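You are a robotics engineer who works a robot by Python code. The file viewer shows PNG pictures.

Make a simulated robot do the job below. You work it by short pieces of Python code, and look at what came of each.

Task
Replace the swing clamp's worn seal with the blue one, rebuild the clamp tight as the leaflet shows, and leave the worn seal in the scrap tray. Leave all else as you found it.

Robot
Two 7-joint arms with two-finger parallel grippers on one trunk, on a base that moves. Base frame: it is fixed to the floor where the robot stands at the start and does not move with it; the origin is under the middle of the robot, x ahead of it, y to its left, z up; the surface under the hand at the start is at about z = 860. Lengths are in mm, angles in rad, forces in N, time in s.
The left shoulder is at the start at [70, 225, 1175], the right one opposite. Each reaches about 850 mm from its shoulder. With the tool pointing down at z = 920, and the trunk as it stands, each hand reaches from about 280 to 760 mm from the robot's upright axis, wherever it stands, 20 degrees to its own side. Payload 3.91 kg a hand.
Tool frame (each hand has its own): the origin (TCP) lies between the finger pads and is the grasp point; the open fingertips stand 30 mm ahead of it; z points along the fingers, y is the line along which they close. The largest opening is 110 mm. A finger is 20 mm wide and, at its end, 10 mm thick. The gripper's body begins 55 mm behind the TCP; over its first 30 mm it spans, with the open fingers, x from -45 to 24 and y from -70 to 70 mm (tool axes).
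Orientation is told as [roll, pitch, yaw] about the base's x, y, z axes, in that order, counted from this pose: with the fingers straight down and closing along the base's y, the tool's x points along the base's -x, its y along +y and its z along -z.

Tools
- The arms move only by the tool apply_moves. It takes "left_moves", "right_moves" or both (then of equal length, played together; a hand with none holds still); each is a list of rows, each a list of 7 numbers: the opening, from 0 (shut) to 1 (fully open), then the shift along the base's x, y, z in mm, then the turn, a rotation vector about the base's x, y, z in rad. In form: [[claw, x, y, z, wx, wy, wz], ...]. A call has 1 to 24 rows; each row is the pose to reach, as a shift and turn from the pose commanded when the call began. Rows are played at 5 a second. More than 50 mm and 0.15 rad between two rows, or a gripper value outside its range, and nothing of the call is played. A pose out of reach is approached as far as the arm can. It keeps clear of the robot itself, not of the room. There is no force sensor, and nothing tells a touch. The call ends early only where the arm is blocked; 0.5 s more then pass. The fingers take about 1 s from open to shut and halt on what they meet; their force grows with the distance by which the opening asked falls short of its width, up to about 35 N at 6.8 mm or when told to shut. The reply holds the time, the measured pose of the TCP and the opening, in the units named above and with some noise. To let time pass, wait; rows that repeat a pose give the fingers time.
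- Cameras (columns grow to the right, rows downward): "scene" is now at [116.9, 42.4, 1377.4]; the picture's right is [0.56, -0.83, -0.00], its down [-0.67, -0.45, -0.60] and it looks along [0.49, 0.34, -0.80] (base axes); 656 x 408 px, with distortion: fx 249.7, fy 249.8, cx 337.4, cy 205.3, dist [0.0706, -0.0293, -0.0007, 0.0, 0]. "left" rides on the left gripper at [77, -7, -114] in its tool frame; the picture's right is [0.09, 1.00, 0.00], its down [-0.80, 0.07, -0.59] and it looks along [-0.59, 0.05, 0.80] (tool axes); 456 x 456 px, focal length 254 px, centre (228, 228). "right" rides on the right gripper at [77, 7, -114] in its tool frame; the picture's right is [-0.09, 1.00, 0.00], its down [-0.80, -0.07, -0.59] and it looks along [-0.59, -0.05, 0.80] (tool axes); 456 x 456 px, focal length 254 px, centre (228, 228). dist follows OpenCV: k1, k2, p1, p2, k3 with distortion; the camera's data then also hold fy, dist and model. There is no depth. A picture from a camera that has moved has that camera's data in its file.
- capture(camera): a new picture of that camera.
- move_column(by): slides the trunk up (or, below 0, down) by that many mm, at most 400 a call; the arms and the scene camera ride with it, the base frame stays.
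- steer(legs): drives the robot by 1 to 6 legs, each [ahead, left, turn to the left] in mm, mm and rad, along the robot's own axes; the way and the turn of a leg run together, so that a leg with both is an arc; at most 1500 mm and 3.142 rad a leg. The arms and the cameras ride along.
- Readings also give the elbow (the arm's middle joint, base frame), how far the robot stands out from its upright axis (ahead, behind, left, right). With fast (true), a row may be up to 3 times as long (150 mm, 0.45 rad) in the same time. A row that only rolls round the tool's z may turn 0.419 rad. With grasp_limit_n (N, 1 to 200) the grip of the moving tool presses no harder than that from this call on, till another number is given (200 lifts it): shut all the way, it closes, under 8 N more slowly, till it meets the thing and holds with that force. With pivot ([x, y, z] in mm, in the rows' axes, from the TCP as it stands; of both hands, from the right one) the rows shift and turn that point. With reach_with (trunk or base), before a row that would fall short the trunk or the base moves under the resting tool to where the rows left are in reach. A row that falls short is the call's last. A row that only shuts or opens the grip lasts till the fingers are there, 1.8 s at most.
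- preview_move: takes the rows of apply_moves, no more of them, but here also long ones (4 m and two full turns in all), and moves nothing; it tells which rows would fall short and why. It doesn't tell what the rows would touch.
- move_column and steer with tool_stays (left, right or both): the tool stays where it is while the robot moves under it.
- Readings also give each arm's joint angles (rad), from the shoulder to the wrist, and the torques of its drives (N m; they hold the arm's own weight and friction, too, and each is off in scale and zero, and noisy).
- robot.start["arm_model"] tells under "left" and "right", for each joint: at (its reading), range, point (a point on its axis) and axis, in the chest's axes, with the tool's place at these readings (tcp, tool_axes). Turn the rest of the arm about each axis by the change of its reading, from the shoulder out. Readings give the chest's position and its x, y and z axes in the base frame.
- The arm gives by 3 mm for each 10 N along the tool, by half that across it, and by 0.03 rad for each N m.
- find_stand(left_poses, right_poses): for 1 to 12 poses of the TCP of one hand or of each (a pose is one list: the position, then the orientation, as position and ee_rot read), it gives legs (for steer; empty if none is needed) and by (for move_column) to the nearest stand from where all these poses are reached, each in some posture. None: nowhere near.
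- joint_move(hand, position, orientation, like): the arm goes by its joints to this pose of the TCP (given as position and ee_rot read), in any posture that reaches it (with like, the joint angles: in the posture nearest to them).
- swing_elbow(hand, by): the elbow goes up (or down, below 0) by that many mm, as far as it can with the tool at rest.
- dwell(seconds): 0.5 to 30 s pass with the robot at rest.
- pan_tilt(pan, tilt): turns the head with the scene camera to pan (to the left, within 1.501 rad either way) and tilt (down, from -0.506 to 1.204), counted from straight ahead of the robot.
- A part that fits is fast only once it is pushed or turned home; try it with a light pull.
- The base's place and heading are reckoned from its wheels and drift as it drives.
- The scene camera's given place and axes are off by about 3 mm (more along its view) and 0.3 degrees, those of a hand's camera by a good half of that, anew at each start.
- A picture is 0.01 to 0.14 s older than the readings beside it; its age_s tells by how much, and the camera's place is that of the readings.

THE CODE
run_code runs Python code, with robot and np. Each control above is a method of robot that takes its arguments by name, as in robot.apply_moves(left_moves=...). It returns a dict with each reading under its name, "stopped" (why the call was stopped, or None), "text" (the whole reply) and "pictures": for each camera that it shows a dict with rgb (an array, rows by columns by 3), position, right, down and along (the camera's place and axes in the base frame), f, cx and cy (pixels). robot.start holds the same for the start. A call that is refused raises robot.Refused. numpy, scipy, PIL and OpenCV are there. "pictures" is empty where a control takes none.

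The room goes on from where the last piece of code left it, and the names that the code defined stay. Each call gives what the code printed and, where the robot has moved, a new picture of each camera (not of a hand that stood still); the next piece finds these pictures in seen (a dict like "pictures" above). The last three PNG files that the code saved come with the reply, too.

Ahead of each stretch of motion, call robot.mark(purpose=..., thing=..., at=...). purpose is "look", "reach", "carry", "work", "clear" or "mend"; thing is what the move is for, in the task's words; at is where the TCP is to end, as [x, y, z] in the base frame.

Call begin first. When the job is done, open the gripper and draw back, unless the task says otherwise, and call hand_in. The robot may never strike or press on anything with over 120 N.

Request:
begin()

```text
The code runs in /workdir/runs/start0.
t: 0.0
left_position: [479.3, 309.7, 1148.6]
left_ee_rot: [0.0, 0.002, 0.0]
left_gripper_width: 110.0
left_joint angles: [2.717, 0.625, -2.534, 1.62, -1.464, 0.826, 2.162]
left_joint torques: [12.96, -5.75, 8.16, -4.89, -0.05, -0.07, -0.07]
left_elbow: [188.5, 390.6, 1396.3]
right_position: [496.9, -125.3, 1110.6]
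right_ee_rot: [0.0, -0.001, -0.001]
right_gripper_width: 109.8
right_joint angles: [2.361, 0.412, -2.047, 1.588, -1.461, 0.705, 2.611]
right_joint torques: [14.42, 0.02, 6.34, -4.82, 0.05, 0.04, 0.01]
right_elbow: [277.5, -329.9, 1371.7]
trunk travel left (down, up): [-670.0, 270.0]
robot x, y, heading: [-1.2, -1.0, 0.002]
stands out: [548.0, 265.0, 473.0, 405.0]
chest position: [5.3, 0.7, 1175.1]
chest axes: [[1.0, 0.0, -0.004], [0.0, 1.0, -0.0007], [0.004, 0.0007, 1.0]]
head pan, tilt: [0.593, 0.927]
at 0 s; pictures: scene, right, left
```

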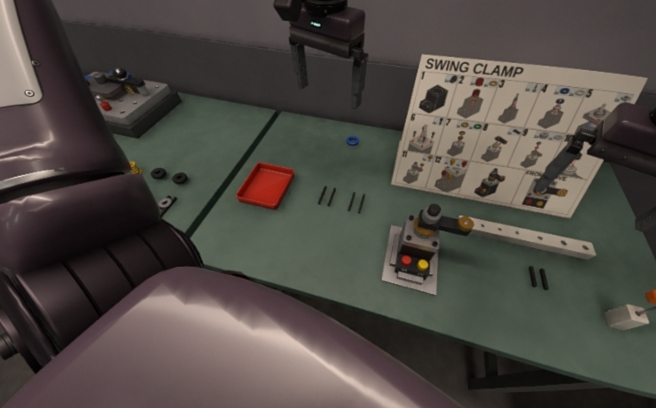

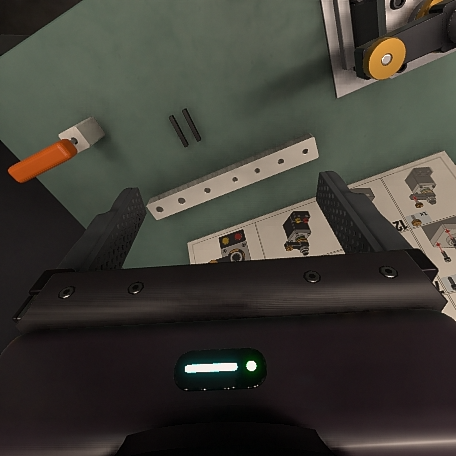

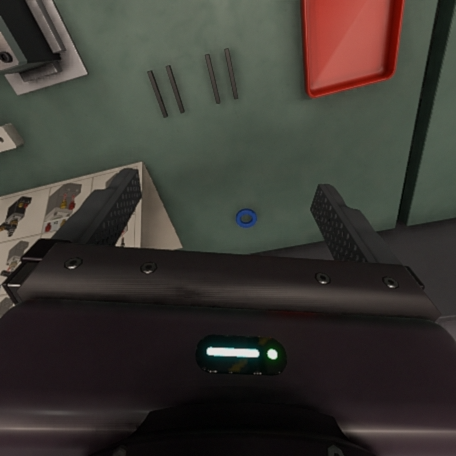

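```python
import cv2, numpy as np, json
from PIL import Image
print(robot.start.keys())
for k,p in robot.start['pictures'].items():
    print(k,{a:(b if a!='rgb' else b.shape) for a,b in p.items()})
print(robot.start['arm_model'])
def crop(p,x0,y0,x1,y1,s,name):
    im=p['rgb'][y0:y1,x0:x1]
    im=cv2.resize(im,None,fx=s,fy=s,interpolation=cv2.INTER_CUBIC)
    Image.fromarray(im).save(name)
P=robot.start['pictures']
crop(P['scene'],380,40,656,230,5,'a.png')
crop(P['scene'],370,180,656,350,5,'b.png')
crop(P['right'],0,0,456,300,3,'c.png')
```

```text
dict_keys(['stopped', 'text', 't', 'left_position', 'left_ee_rot', 'left_gripper_width', 'left_joint angles', 'left_joint torques', 'left_elbow', 'right_position', 'right_ee_rot', 'right_gripper_width', 'right_joint angles', 'right_joint torques', 'right_elbow', 'trunk travel left (down, up)', 'robot x, y, heading', 'stands out', 'chest position', 'chest axes', 'head pan, tilt', 'pictures', 'arm_model'])
scene {'position': array([ 116.9,   42.4, 1377.4]), 'right': array([ 0.5593, -0.8289, -0.0017]), 'down': array([-0.6651, -0.4476, -0.5977]), 'along': array([ 0.4947,  0.3354, -0.8017]), 'f': 249.7, 'cx': 337.4, 'cy': 205.3, 'fy': 249.8, 'dist': array([ 0.0706, -0.0293, -0.0007,  0.    ,  0.    ]), 'model': 'radial', 'age_s': 0.029, 'rgb': (408, 656, 3)}
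right {'position': array([ 419.7, -119.1, 1224.2]), 'right': array([ 8.86e-02,  9.96e-01, -3.00e-04]), 'down': array([ 0.8016, -0.0711,  0.5936]), 'along': array([ 0.5912, -0.0528, -0.8048]), 'f': 254.2, 'cx': 228.0, 'cy': 228.0, 'age_s': 0.04, 'rgb': (456, 456, 3)}
left {'position': array([ 401.9,  303. , 1261.4]), 'right': array([-0.0883,  0.9961, -0.0013]), 'down': array([0.8009, 0.0717, 0.5945]), 'along': array([ 0.5923,  0.0515, -0.8041]), 'f': 254.2, 'cx': 228.0, 'cy': 228.0, 'age_s': 0.04, 'rgb': (456, 456, 3)}
{'left': {'at': [2.7173, 0.6257, -2.53509, 1.61932, -1.46363, 0.82572, 2.16299], 'range': [[-1.15192, 2.96706], [-0.40143, 2.56563], [-2.56563, 2.56563], [0.03491, 2.51327], [-1.46608, 1.46608], [-2.00713, 2.00713], [-3.00197, 3.00197]], 'point': [[65.2, 154.2, 0.6], [65.2, 224.2, 0.6], [95.0, 276.8, 67.3], [182.2, 390.5, 222.1], [437.4, 262.1, 217.9], [468.5, 307.9, 167.3], [468.9, 307.9, 112.3]], 'axis': [[0.0, -1.0, -0.0007], [-0.913, -0.0003, 0.408], [-0.3307, -0.5851, -0.7405], [0.3241, 0.6665, -0.6714], [-0.3733, -0.562, -0.7381], [-0.8296, 0.5583, -0.0055], [-0.0071, -0.0007, 1.0]], 'slides': [False, False, False, False, False, False, False], 'tcp': [469.9, 308.0, -22.7], 'tool_axes': [[-1.0, 0.0001, -0.0071], [0.0001, 1.0, 0.0007], [0.0071, 0.0007, -1.0]]}, 'right': {'at': [2.36161, 0.41172, -2.04692, 1.58895, -1.46136, 0.70494, 2.61119], 'range': [[-1.15192, 2.96706], [-0.40143, 2.56563], [-2.56563, 2.56563], [0.03491, 2.51327], [-1.46608, 1.46608], [-2.00713, 2.00713], [-3.00197, 3.00197]], 'point': [[65.2, -155.8, 0.4], [65.2, -225.8, 0.3], [123.0, -261.9, 59.1], [269.3, -329.7, 195.1], [443.2, -103.2, 185.8], [485.6, -127.8, 129.0], [486.0, -127.7, 74.0]], 'axis': [[0.0, -1.0, -0.0007], [0.7137, 0.0005, -0.7004], [0.6419, -0.4006, 0.6538], [-0.5059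, 0.4195, 0.7537], [0.6523, -0.3857, 0.6525], [0.5058, 0.8626, 0.0043], [0.0072, 0.0007, -1.0]], 'slides': [False, False, False, False, False, False, False], 'tcp': [487.0, -127.6, -61.0], 'tool_axes': [[-1.0, -0.0001, -0.0072], [-0.0001, 1.0, 0.0007], [0.0072, 0.0007, -1.0]]}}
at 0 s; pictures: a.png, b.png, c.png
```

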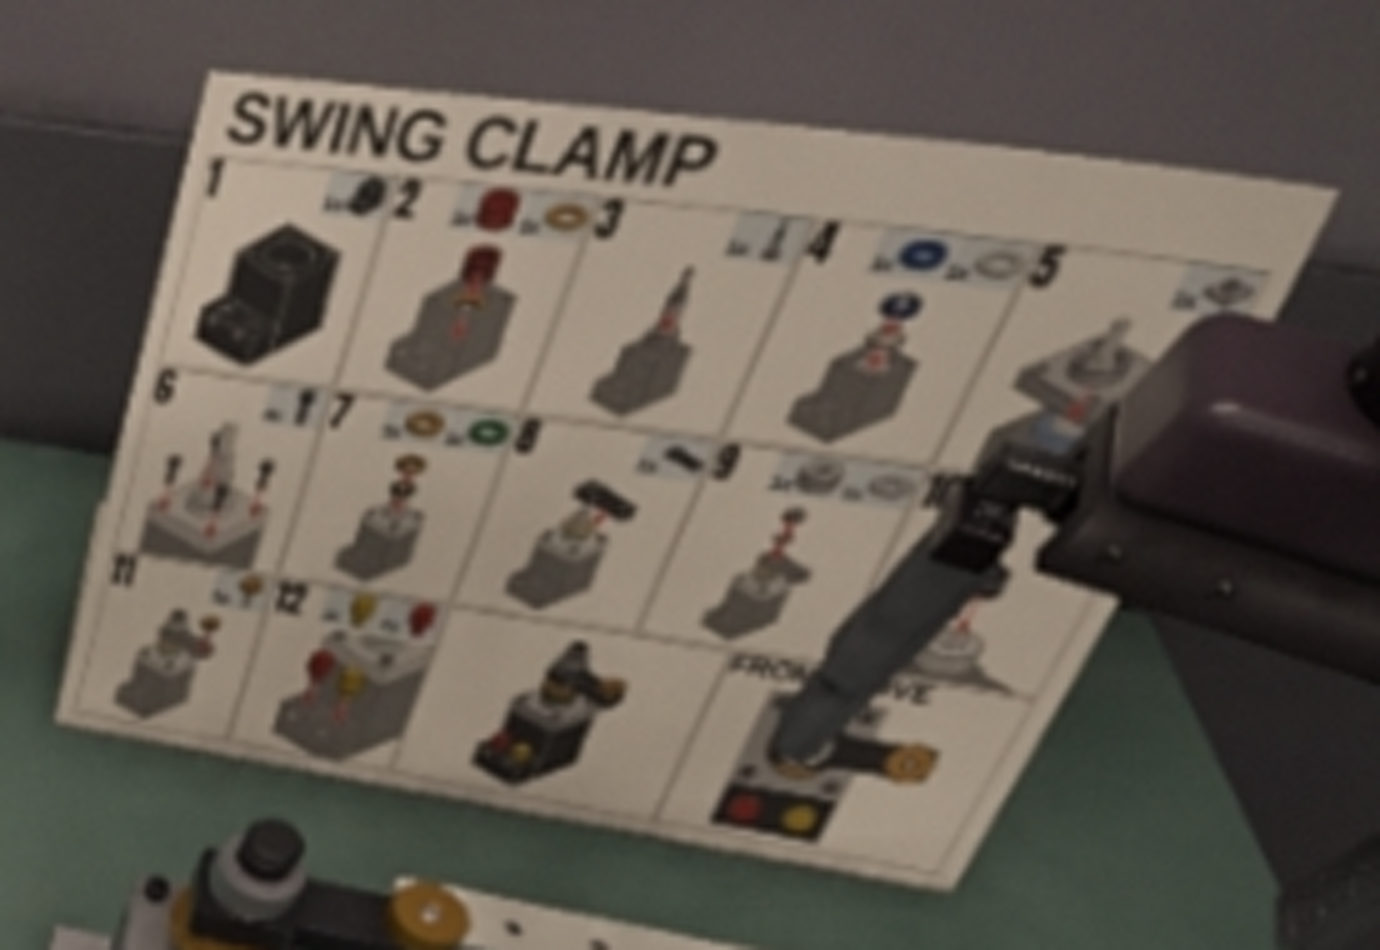

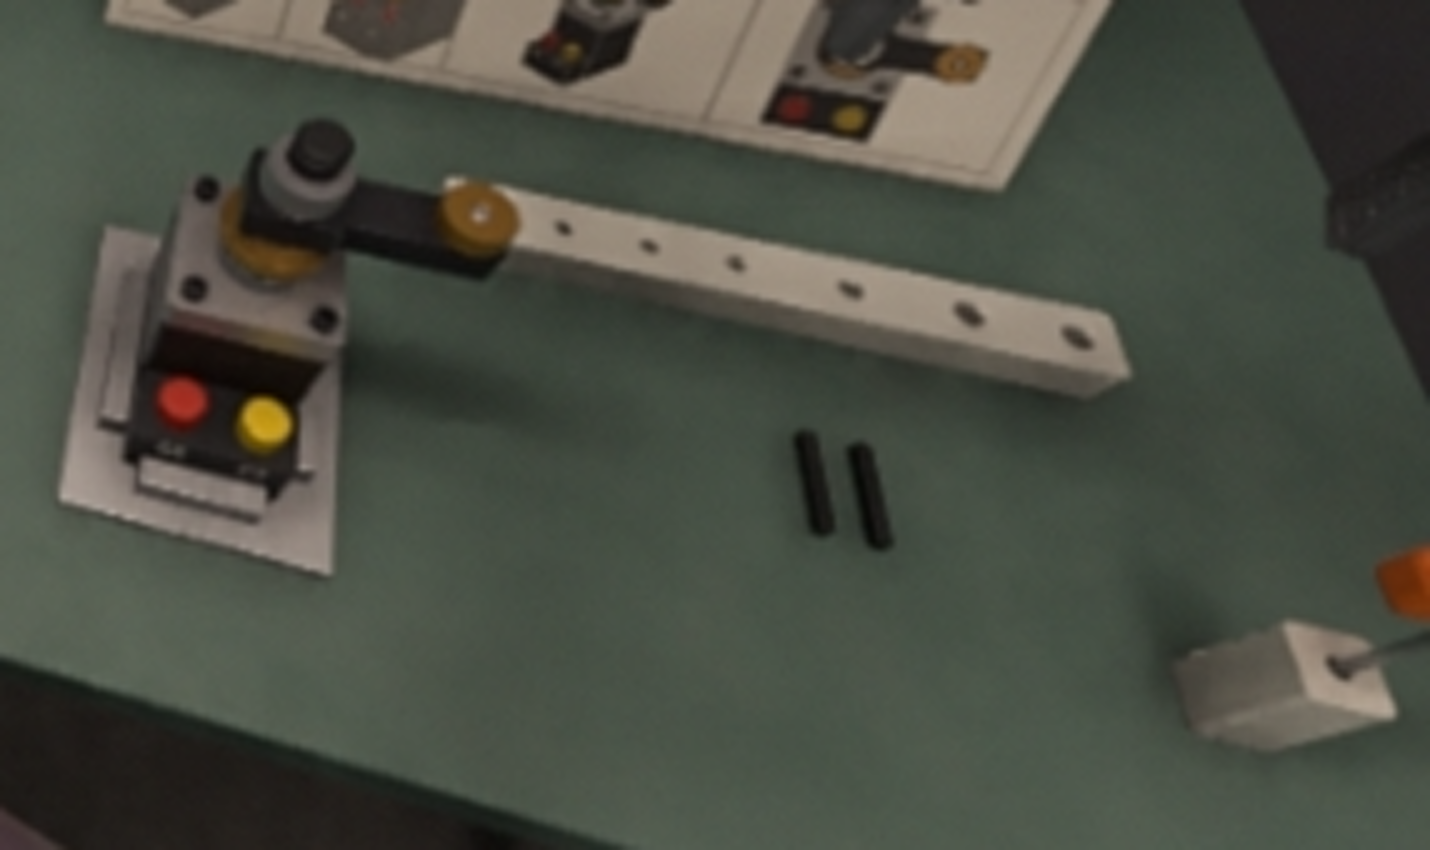

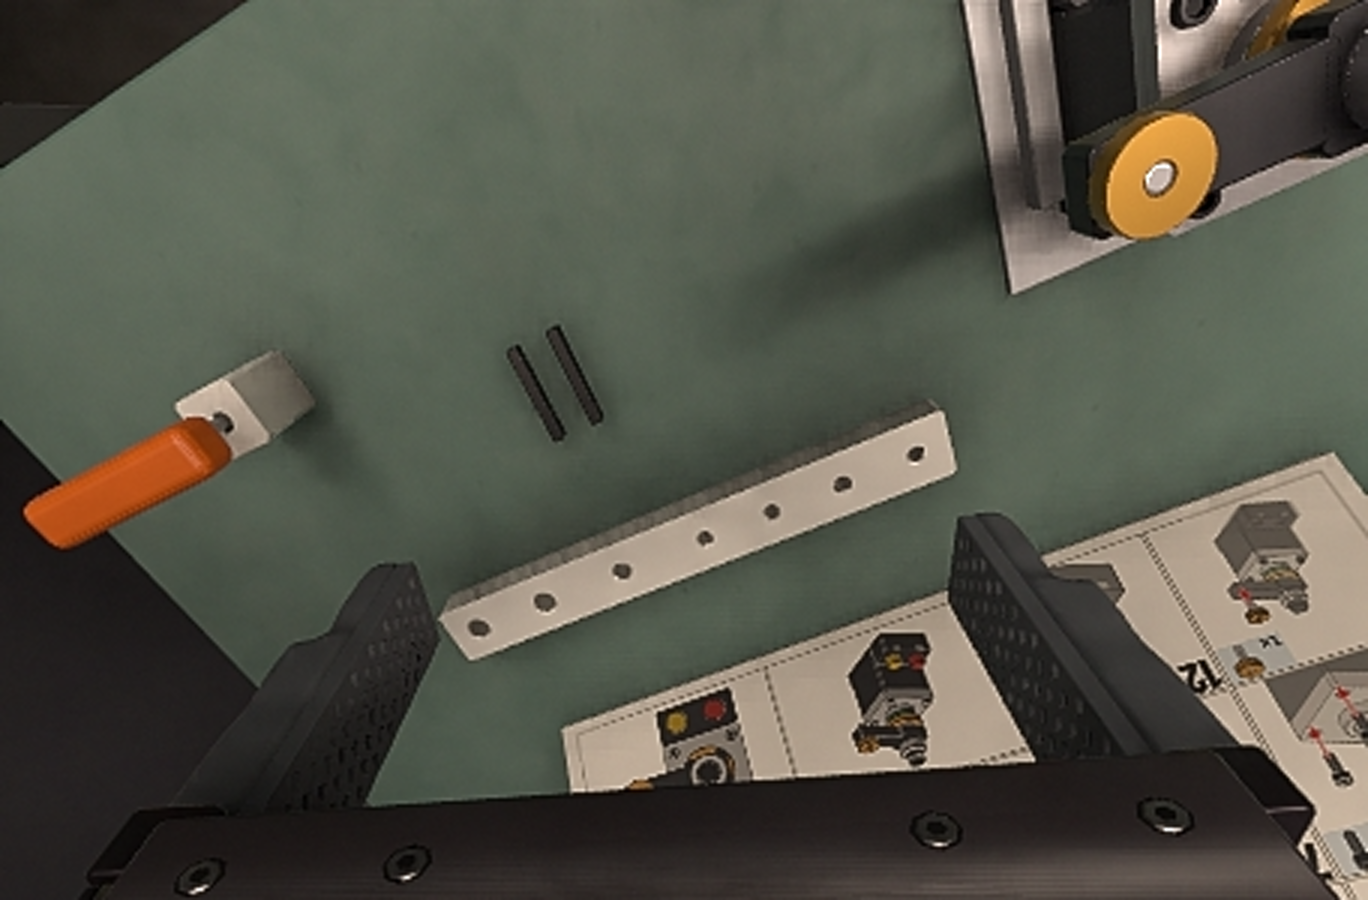

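```python
from scipy.spatial.transform import Rotation as Rot
np.set_printoptions(precision=2,suppress=True,linewidth=160)
def Kd(p):
    K=np.array([[p['f'],0,p['cx']],[0,p.get('fy',p['f']),p['cy']],[0,0,1.]])
    return K,np.array(p.get('dist',np.zeros(5)),float)
def Rc(p): 
    M=np.array([p['right'],p['down'],p['along']],float)
    U,S,Vt=np.linalg.svd(M); return U@Vt
def ray(p,u,v):
    K,d=Kd(p)
    x=cv2.undistortPoints(np.array([[[u,v]]],float),K,d)[0,0]
    r=Rc(p).T@np.array([x[0],x[1],1.]); return r/np.linalg.norm(r)
def hit(p,u,v,z):
    r=ray(p,u,v); o=np.array(p['position'],float); return o+r*(z-o[2])/r[2]
def proj(p,X):
    K,d=Kd(p); X=np.atleast_2d(np.array(X,float))
    Y=(X-p['position'])@Rc(p).T
    return cv2.projectPoints(Y.reshape(-1,1,3),np.zeros(3),np.zeros(3),K,d)[0].reshape(-1,2)
def tri(*obs):
    A=np.zeros((3,3));b=np.zeros(3)
    for p,u,v in obs:
        r=ray(p,u,v);M=np.eye(3)-np.outer(r,r);A+=M;b+=M@p['position']
    X=np.linalg.solve(A,b)
    return X,[np.round(proj(p,X)[0]-[u,v],1) for p,u,v in obs]
S,Rr,L=P['scene'],P['right'],P['left']
def c2(x,y,x0,y0,s): return ((x+.5)/s-.5+x0,(y+.5)/s-.5+y0)
B=lambda x,y:(S,*c2(x,y,370,180,5))
C=lambda x,y:(Rr,*c2(x,y,0,0,3))
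print('knob',tri(B(480,213),C(1160,177)))
print('rack7',tri(B(1077,337),C(479,628)))
print('rack6',tri(B(968,314),C(545,602)))
print('rack5',tri(B(850,289),C(622,571)))
print('rack4',tri(B(736,263),C(705,538)))
print('rack3',tri(B(648,245),C(771,512)))
print('rack2',tri(B(563,228),C(842,484)))
print('rack1',hit(*C(915,454),885))
print('keyhole',tri(B(1340,667),C(222,423)))
print('leaflet BR',tri(B(1003,188),C(563,730)))
print('leaflet BL',tri(B(106,24),C(1333,453),(L,142,162)))
print('blue',tri((S,352.5,141),(L,246,217.5)))
print('plate far left',tri(B(104,228),(L,87,74)))
print('bar',tri(B(806,436),C(601,421)),tri(B(822,530),C(554,328)))
for n,uv in dict(tray=(266,186),edge1=(370+0,180+660/5),edge2=(370+620/5,350),edge0=(210,267),cornerR=(656,395),bars1=(327,196),bars2=(356,202),plateFL=(382,280),plateFR=(436,295)).items():
    print(n,hit(S,*uv,860))
```

```text
knob (array([ 440.06,   -7.44, 1006.05]), [array([-0. , -0.1]), array([-0.1, -0.1])])
rack7 (array([ 623.72, -247.02,  882.42]), [array([-0.3, -0.2]), array([-0.3, -0.1])])
rack6 (array([ 611.83, -209.29,  881.4 ]), [array([-0.2, -0.1]), array([-0.2, -0.1])])
rack5 (array([ 597.86, -167.02,  881.04]), [array([-0. , -0.1]), array([-0.1, -0. ])])
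rack4 (array([ 582.69, -123.86,  883.04]), [array([0., 0.]), array([0., 0.])])
rack3 (array([573.37, -91.18, 880.4 ]), [array([0.1, 0.1]), array([0.2, 0.1])])
rack2 (array([562.42, -57.77, 879.75]), [array([0., 0.]), array([0., 0.])])
rack1 [548.92 -26.39 885.  ]
keyhole (array([ 501.37, -317.  ,  909.71]), [array([-0.3, -0.1]), array([-0.4,  0. ])])
leaflet BR (array([ 704.6 , -218.46,  872.42]), [array([-0.2, -0.2]), array([-0.3, -0.2])])
leaflet BL (array([573.2 , 176.87, 865.22]), [array([-0.2, -0.3]), array([-0.6, -0.2]), array([-0.2, -0. ])])
blue (array([668.05, 359.34, 864.31]), [array([-0.4,  0.2]), array([-0.5,  0.5])])
plate far left (array([455.01, 117.48, 864.8 ]), [array([ 0., -0.]), array([ 0. , -0.1])])
bar (array([ 527.01, -169.48,  864.99]), [array([-0.6, -0.6]), array([-1. , -0.5])]) (array([ 486.04, -182.43,  865.86]), [array([-0.1, -0.1]), array([-0.2, -0.1])])
tray [381.82 457.07 860.  ]
edge1 [257.29  61.8  860.  ]
edge2 [ 326.52 -147.88  860.  ]
edge0 [145.98 393.55 860.  ]
cornerR [ 405.9  -387.93  860.  ]
bars1 [446.28 299.05 860.  ]
bars2 [472.16 224.62 860.  ]
plateFL [326.31  71.78 860.  ]
plateFR [360.35 -31.45 860.  ]
at 0 s; pictures: none, as the robot has not moved
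```

```python
A=lambda x,y:(S,*c2(x,y,380,40,5))
BL=np.array([573.2,176.9,865.2]);BR=np.array([704.6,-218.5,868])
from scipy.optimize import least_squares
th0=np.radians(18.4)
U=np.array([np.cos(th0),np.sin(th0),0]);V=np.array([-np.sin(th0),np.cos(th0),0]);Z=np.array([0,0,1.])
def f(x):
    d=x[0]*(U*np.cos(x[1])+Z*np.sin(x[1]))
    return np.r_[proj(S,BL+d)[0]-A(208,70)[1:],proj(S,BR+d)[0]-A(1338,190)[1:]]
r=least_squares(f,[297,0.9]);print(r.x,r.fun)
lu=U*np.cos(r.x[1])+Z*np.sin(r.x[1]); lh=r.x[0]
ln=-U*np.sin(r.x[1])+Z*np.cos(r.x[1])
print('center',(BL+BR)/2+lu*lh/2,'normal',ln,BL+lu*lh,BR+lu*lh)
R0=np.diag([-1.,1,-1])
def Rof(rpy): return Rot.from_euler('xyz',rpy).as_matrix()@R0
def rpyof(R): return Rot.from_matrix(R@R0.T).as_euler('xyz')
CAM={}
for h in('left','right'):
    Rt=Rof(robot.start[h+'_ee_rot']);p=P[h]
    CAM[h]=(Rt.T@(p['position']-np.array(robot.start[h+'_position'])),Rc(p)@Rt)
    print(CAM[h])
```

```text
[300.67   1.05] [ 0.84  0.57  0.02 -0.34]
center [710.32   2.96 996.74] normal [-0.82 -0.27  0.5 ] [ 716.03  224.41 1125.48] [ 847.43 -170.99 1128.28]
(array([  77.63,   -6.7 , -112.64]), array([[ 0.09,  1.  ,  0.  ],
       [-0.8 ,  0.07, -0.6 ],
       [-0.59,  0.05,  0.8 ]]))
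(array([  77.09,    6.12, -113.68]), array([[-0.09,  1.  ,  0.  ],
       [-0.8 , -0.07, -0.59],
       [-0.59, -0.05,  0.81]]))
at 0 s; pictures: none, as the robot has not moved
```

```python
from scipy.spatial.transform import Slerp
cmd={h:dict(p=np.array(robot.start[h+'_position'],float),R=Rof(robot.start[h+'_ee_rot']),g=1.0) for h in('left','right')}
last=robot.start
def mkrows(h,wps,v=40,w=0.13,wroll=0.4):
    """wps: list of dict(p,R,g,v,n); absolute poses -> rows"""
    c=cmd[h];p0,Ra,g0=c['p'].copy(),c['R'].copy(),c['g'];out=[]
    for wp in wps:
        p1=np.array(wp.get('p',p0),float);R1=wp.get('R',Ra);g1=wp.get('g',g0)
        rv=Rot.from_matrix(R1@Ra.T).as_rotvec()
        n=wp.get('n') or max(1,int(np.ceil(np.linalg.norm(p1-p0)/wp.get('v',v)-1e-6)),int(np.ceil(np.linalg.norm(rv)/wp.get('w',w)-1e-6)))
        for i in range(1,n+1):
            s=i/n
            out.append((p0+(p1-p0)*s,Rot.from_rotvec(rv*s).as_matrix()@Ra,g0+(g1-g0)*s))
        p0,Ra,g0=p1,R1,g1
    return out
def rel(h,poses):
    c=cmd[h]
    return [[float(np.clip(g,0,1)),*map(float,p-c['p']),*map(float,Rot.from_matrix(R@c['R'].T).as_rotvec())] for p,R,g in poses]
def prev(h,poses):
    r=robot.preview_move(**{h+'_moves':rel(h,poses)});print(r['text']);return r
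def show(r,hs=('left','right')):
    for h in hs:
        print(h,'pos',np.array(r[h+'_position']),'rot',np.round(r[h+'_ee_rot'],3).tolist(),'w',r[h+'_gripper_width'],'err',np.array(r[h+'_position'])-cmd[h]['p'],'\n   q',r[h+'_joint angles'],'tq',r[h+'_joint torques'])
    if r['stopped']: print('STOPPED',r['stopped'])
def play(h,poses,quiet=False,**kw):
    global last
    for i in range(0,len(poses),24):
        ch=poses[i:i+24]
        r=robot.apply_moves(**{h+'_moves':rel(h,ch)},**kw);last=r
        cmd[h]=dict(p=ch[-1][0].copy(),R=ch[-1][1].copy(),g=ch[-1][2])
        if r['stopped']:
            print('STOPPED',r['text']);return r
    if not quiet: show(r,(h,))
    return r
Rlook=Rof([0,-np.radians(45),th0])
plook=np.array([652,-16,1084.])
poses=mkrows('right',[dict(p=plook,R=Rlook)])
print(len(poses));r=prev('right',poses)
```

```text
7
every row is in reach
at 0 s; pictures: scene
```

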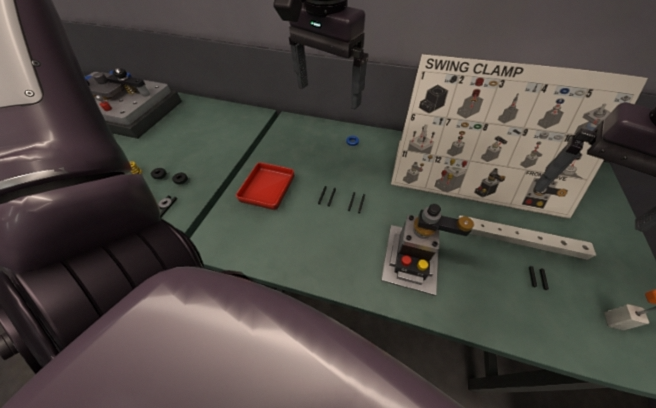

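```python
def cap(cam,n=6):
    ps=[robot.capture(camera=cam)['pictures'][cam] for _ in range(n)]
    q=dict(ps[-1]);q['rgb']=np.mean([p['rgb'].astype(np.float32) for p in ps],0).round().astype(np.uint8)
    for k in('position','right','down','along'): q[k]=np.mean([p[k] for p in ps],0)
    return q
S0=cap('scene',8);R0p=cap('right',4);L0p=cap('left',4)
robot.mark(purpose='look',thing='leaflet',at=plook.tolist())
r=play('right',poses)
LF=cap('right',6)
def rot180(p,x0,y0,x1,y1,s,name):
    im=p['rgb'][y0:y1,x0:x1][::-1,::-1]
    Image.fromarray(cv2.resize(im,None,fx=s,fy=s,interpolation=cv2.INTER_CUBIC)).save(name)
rot180(LF,0,0,456,300,3,'a.png')
```

```text
right pos [ 651.1  -19.  1085.4] rot [-0.003, -0.783, 0.322] w 109.8 err [-0.9 -3.   1.4] 
   q [2.197, 0.342, -2.091, 1.592, -0.796, -0.066, 2.562] tq [16.93, 1.41, 7.37, -4.8, 0.91, -0.54, -0.03]
at 3 s; pictures: scene, right, a.png
```

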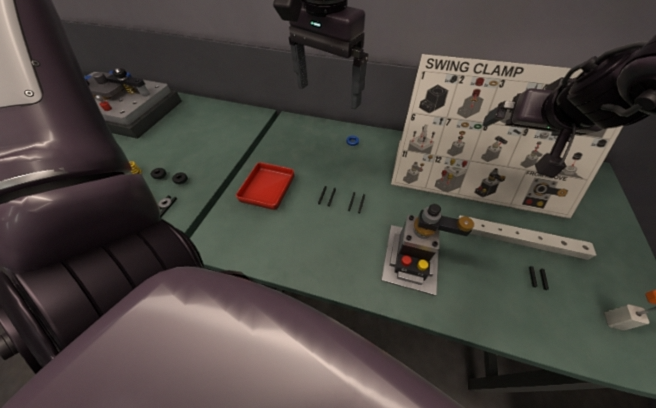

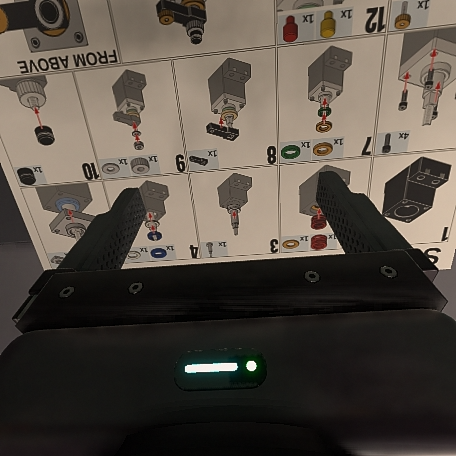

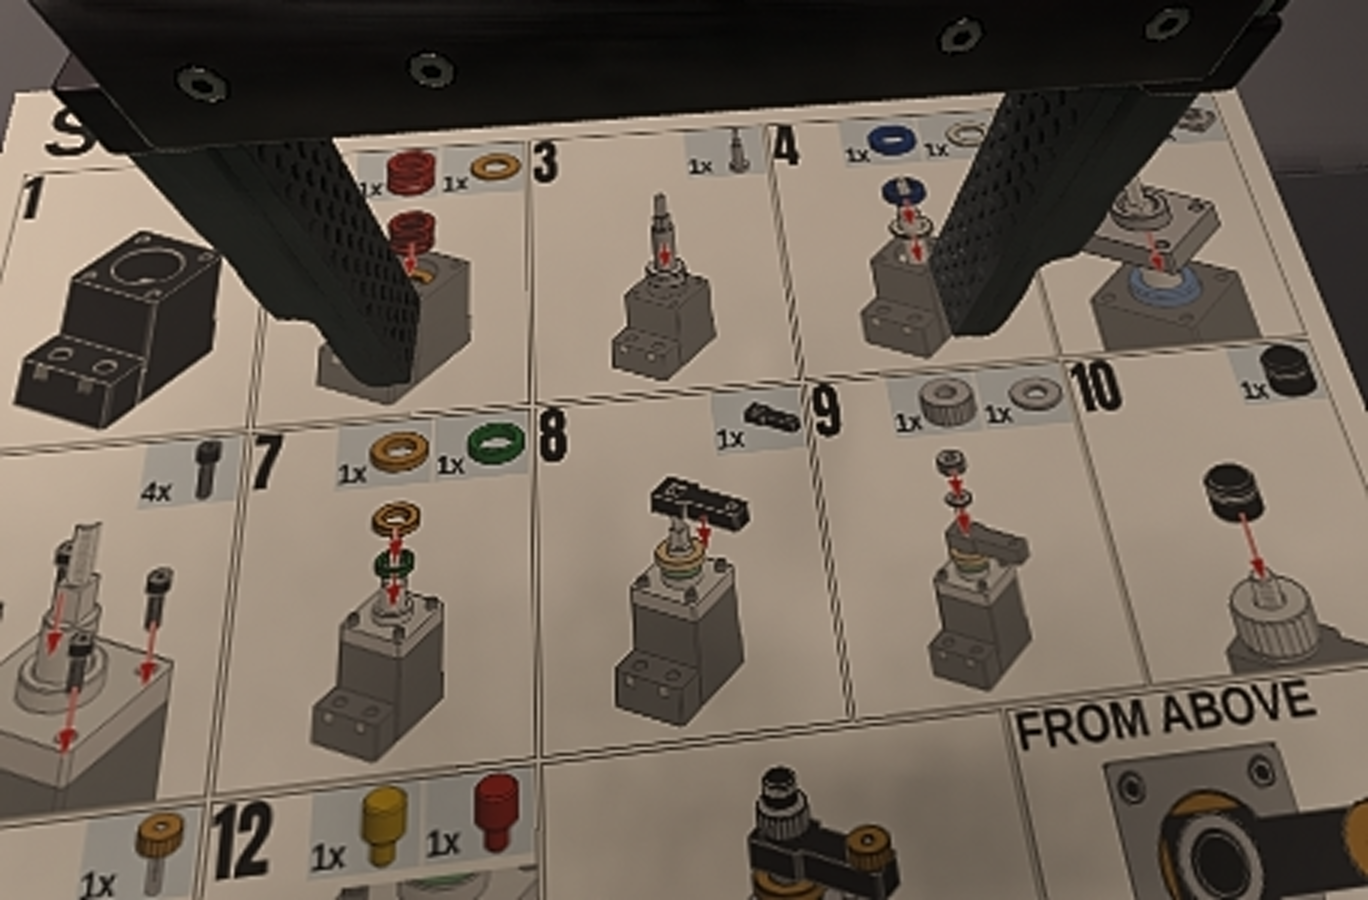

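```python
LF=cap('right',10)
rot180(LF,0,60,190,275,6,'a.png')
rot180(LF,170,60,340,275,6,'b.png')
rot180(LF,280,0,456,260,5,'c.png')
print(robot.dwell(seconds=0.5)['text'])
```

```text
t: 3.2
left_position: [479.2, 309.9, 1148.5]
left_ee_rot: [-0.002, 0.002, 0.0]
left_gripper_width: 110.0
left_joint angles: [2.717, 0.625, -2.534, 1.62, -1.466, 0.827, 2.162]
left_joint torques: [12.64, -5.88, 8.05, -4.82, -0.05, -0.09, -0.02]
left_elbow: [188.5, 390.6, 1396.3]
right_position: [651.3, -18.9, 1085.3]
right_ee_rot: [-0.003, -0.783, 0.322]
right_gripper_width: 109.8
right_joint angles: [2.197, 0.34, -2.091, 1.59, -0.796, -0.066, 2.562]
right_joint torques: [16.51, 0.62, 7.52, -4.91, 0.83, -0.54, 0.01]
right_elbow: [307.8, -309.5, 1336.9]
trunk travel left (down, up): [-670.0, 270.0]
robot x, y, heading: [-1.2, -1.0, 0.002]
stands out: [697.0, 265.0, 473.0, 384.0]
chest position: [5.6, 1.0, 1174.8]
chest axes: [[1.0, 0.0, -0.0043], [0.0, 1.0, -0.001], [0.0043, 0.001, 1.0]]
head pan, tilt: [0.593, 0.927]
at 3 s; pictures: scene, a.png, b.png, c.png
```

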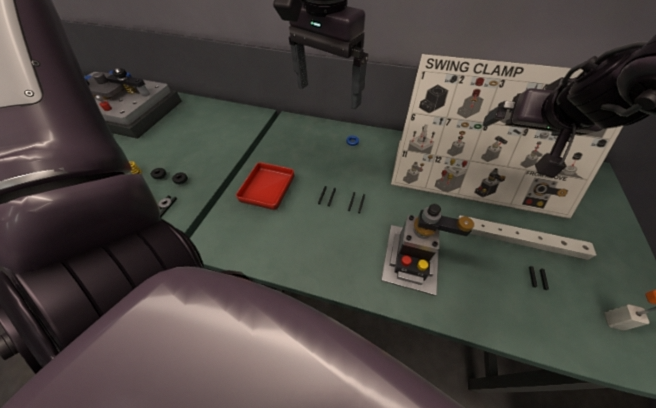

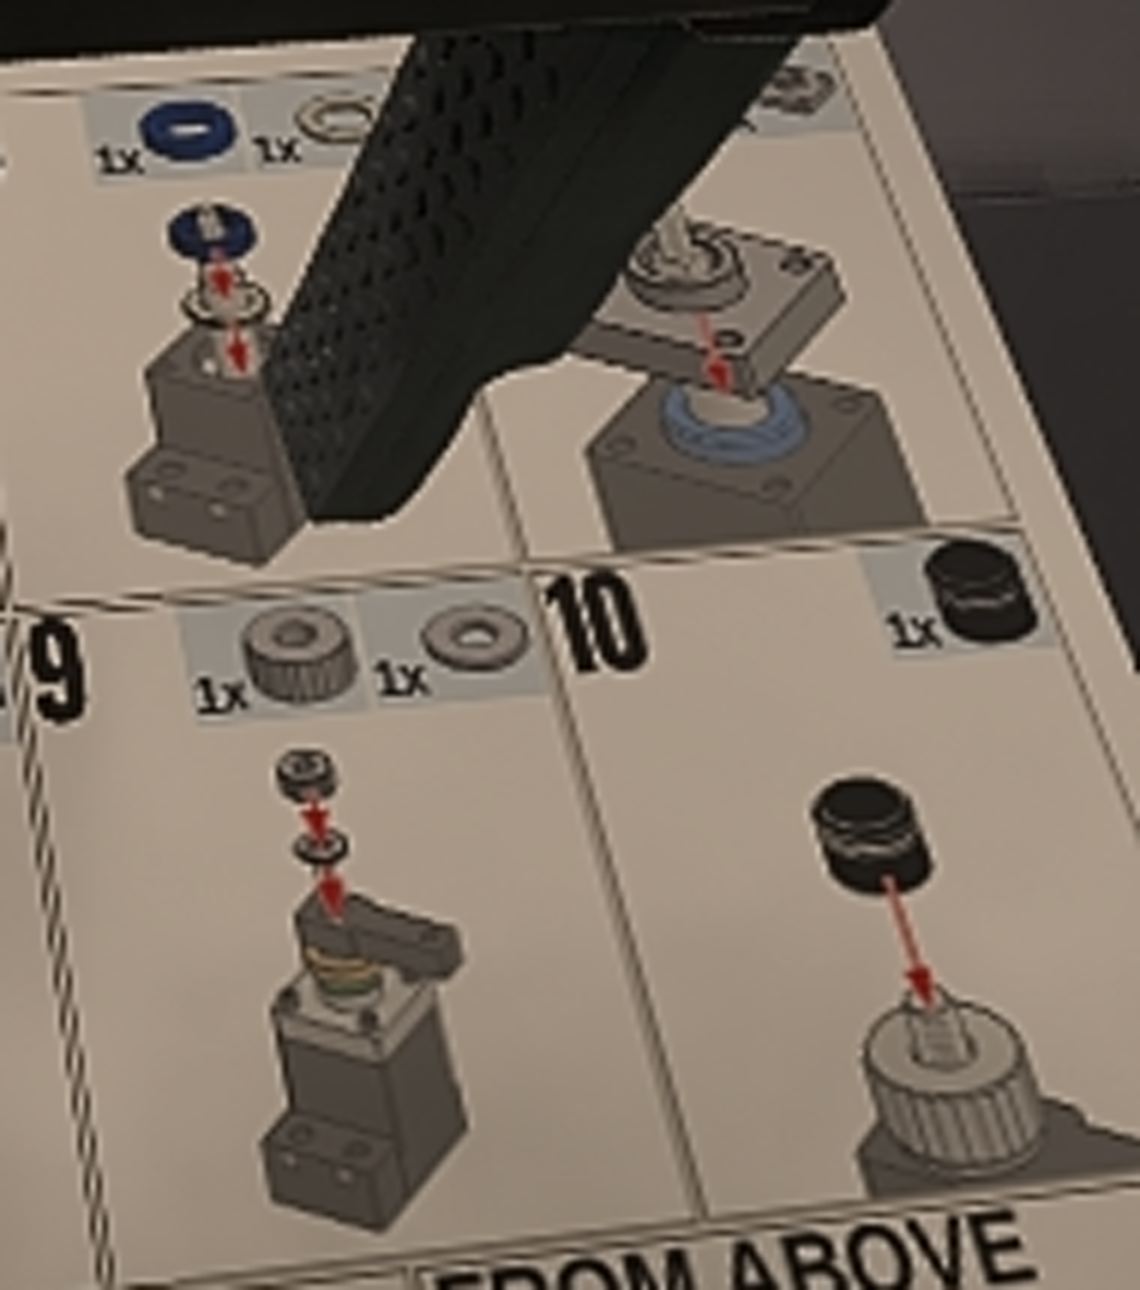

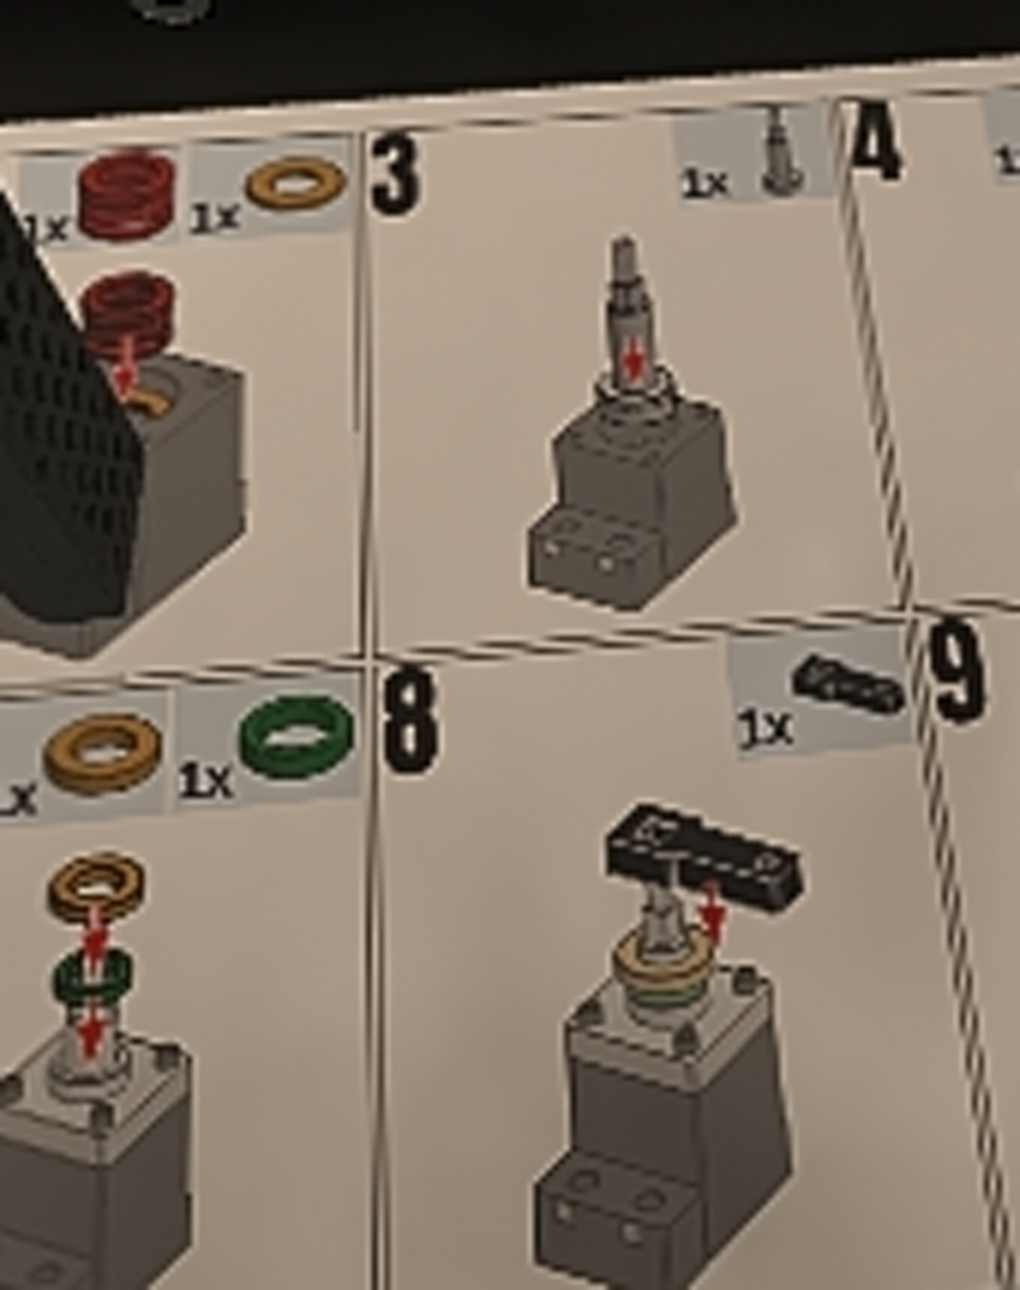

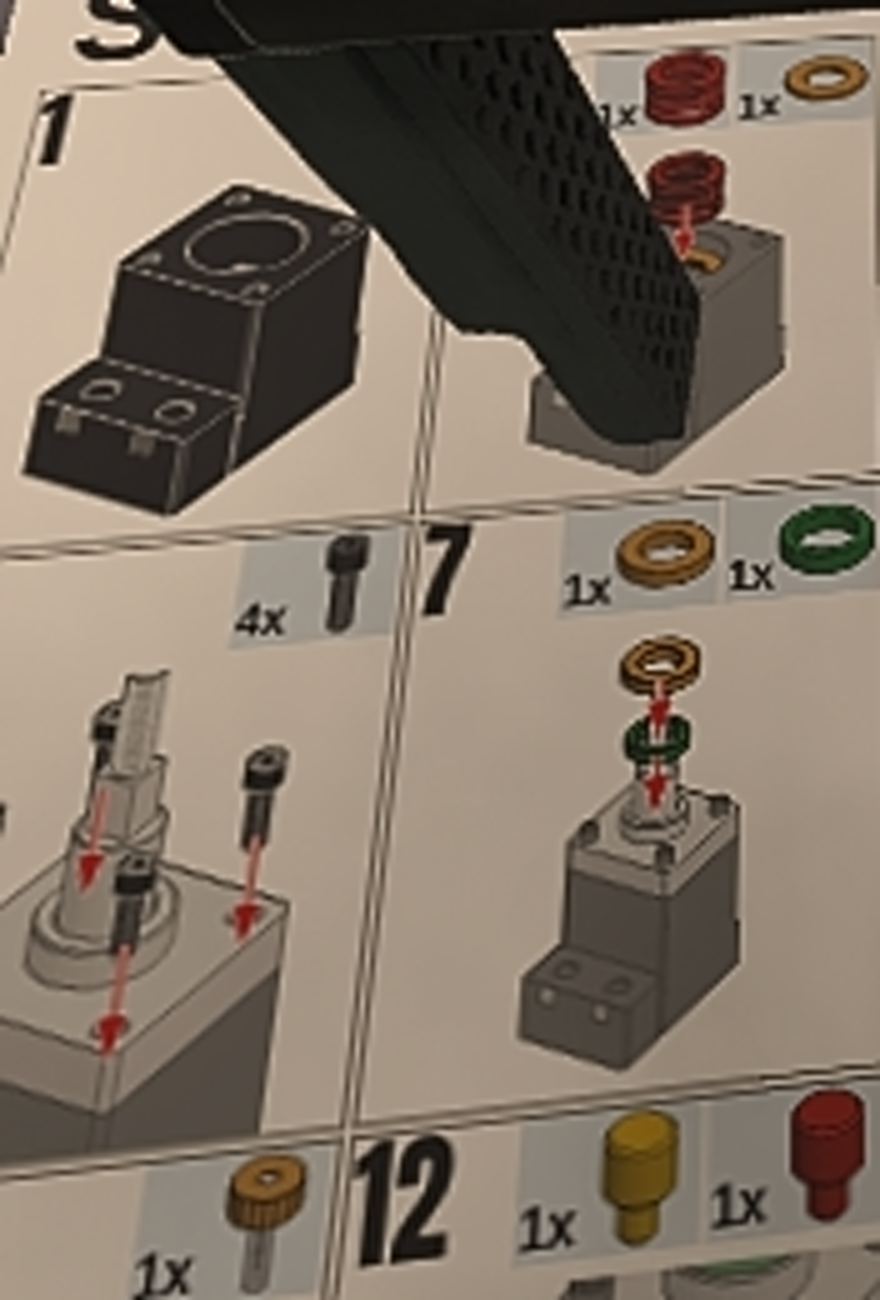

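```python
for z in(1020,1030,1040,1050): print(z,hit(*B(322,147),z), hit(*B(322,147),z)@np.array([U,V]).T)
print(np.array([440.06,-7.44,0])@np.array([U,V]).T)
for z in (950,960,970):
  print(z,[ (hit(*B(*s),z)@np.array([U,V]).T) for s in((206,188),(194,289),(323,318))],hit(*C(1192,5),z)@np.array([U,V]).T,hit(*C(1205,203),z)@np.array([U,V]).T)
def Ry(yaw): return Rof([0,0,yaw])
poses=mkrows('right',[dict(p=[421,49.5,1105],R=Ry(th0))])
r=prev('right',poses); print(r.keys())
# kinematic model
def fk(h,q,r=None):
    m=robot.start['arm_model'][h];T=np.eye(4)
    for i in range(7):
        a=np.array(m['axis'][i]);a=a/np.linalg.norm(a);p=np.array(m['point'][i])
        R=Rot.from_rotvec(a*(q[i]-m['at'][i])).as_matrix();Ti=np.eye(4);Ti[:3,:3]=R;Ti[:3,3]=p-R@p;T=T@Ti
    p=T[:3,:3]@np.array(m['tcp'])+T[:3,3];R=T[:3,:3]@np.array(m['tool_axes']).T
    r=r or last
    Ac=np.array(r['chest axes']).T
    return Ac@p+np.array(r['chest position']),Ac@R
print(fk('right',last['right_joint angles'])[0],last['right_position'],fk('right',robot.start['right_joint angles'],robot.start)[0],robot.start['right_position'])
crop(S0,370,190,490,305,10,'a.png')
```

```text
1020 [ 424.96   47.34 1020.  ] [418.17 -89.21]
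1030 [ 416.34   47.2  1030.  ] [409.95 -86.62]
1040 [ 407.72   47.07 1040.  ] [401.73 -84.04]
1050 [ 399.1    46.93 1050.  ] [393.51 -81.45]
[ 415.21 -145.96]
950 [array([441.97, -63.31]), array([393.16, -63.53]), array([ 393.77, -111.39])] [ 391.68 -110.09] [ 441.84 -108.12]
960 [array([434.54, -61.75]), array([386.87, -61.97]), array([ 387.47, -108.7 ])] [ 390.55 -115.03] [ 438.88 -113.13]
970 [array([427.11, -60.19]), array([380.58, -60.4 ]), array([ 381.16, -106.02])] [ 389.42 -119.97] [ 435.92 -118.14]
every row is in reach
dict_keys(['stopped', 'text', 'every row is in reach', 'pictures'])
[ 646.09  -20.33 1087.66] [651.1, -19.0, 1085.4] [ 492.32 -127.   1112.17] [496.9, -125.3, 1110.6]
at 3 s; pictures: scene, a.png
```

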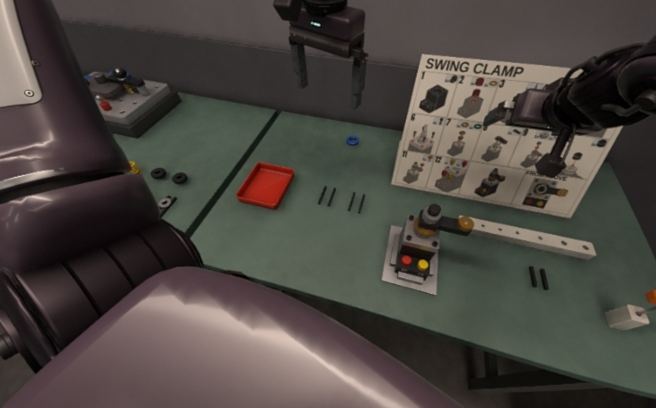

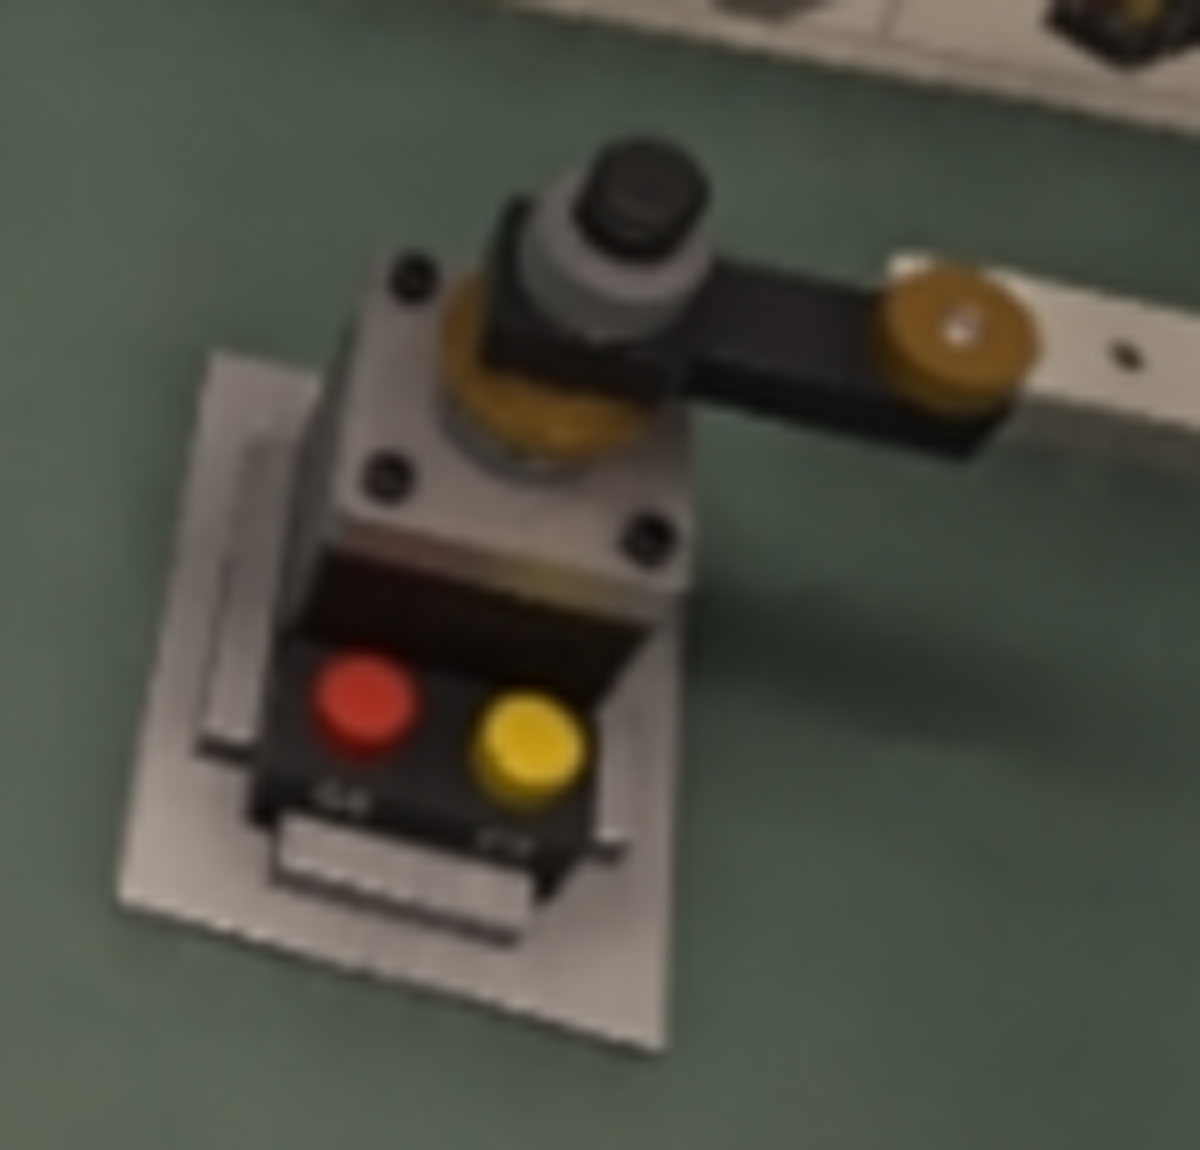

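```python
def T(u,v,z): return U*u+V*v+Z*z
def uv(p): return np.array([p@U,p@V,p[2]])
pa=T(417,-87,1080)
robot.mark(purpose='reach',thing='black cap',at=pa.tolist())
poses=mkrows('right',[dict(p=(plook+pa)/2+[0,0,25],R=Rof([0,-np.radians(22),th0]),g=0.75),dict(p=pa,R=Ry(th0),g=0.5)])
r=play('right',poses)
A1=cap('right',8);S1=cap('scene',6)
crop(A1,100,0,356,260,5,'a.png')
crop(S1,380,40,656,230,5,'b.png')
```

```text
right pos [ 419.3   48.9 1080.1] rot [0.0, 0.001, 0.32] w 55.1 err [-3.84 -0.17  0.1 ] 
   q [2.325, 0.068, -1.873, 1.642, -1.267, 0.73, 2.824] tq [12.36, 3.76, 5.99, -5.47, 0.04, 0.04, 0.01]
at 5 s; pictures: scene, right, a.png, b.png
```

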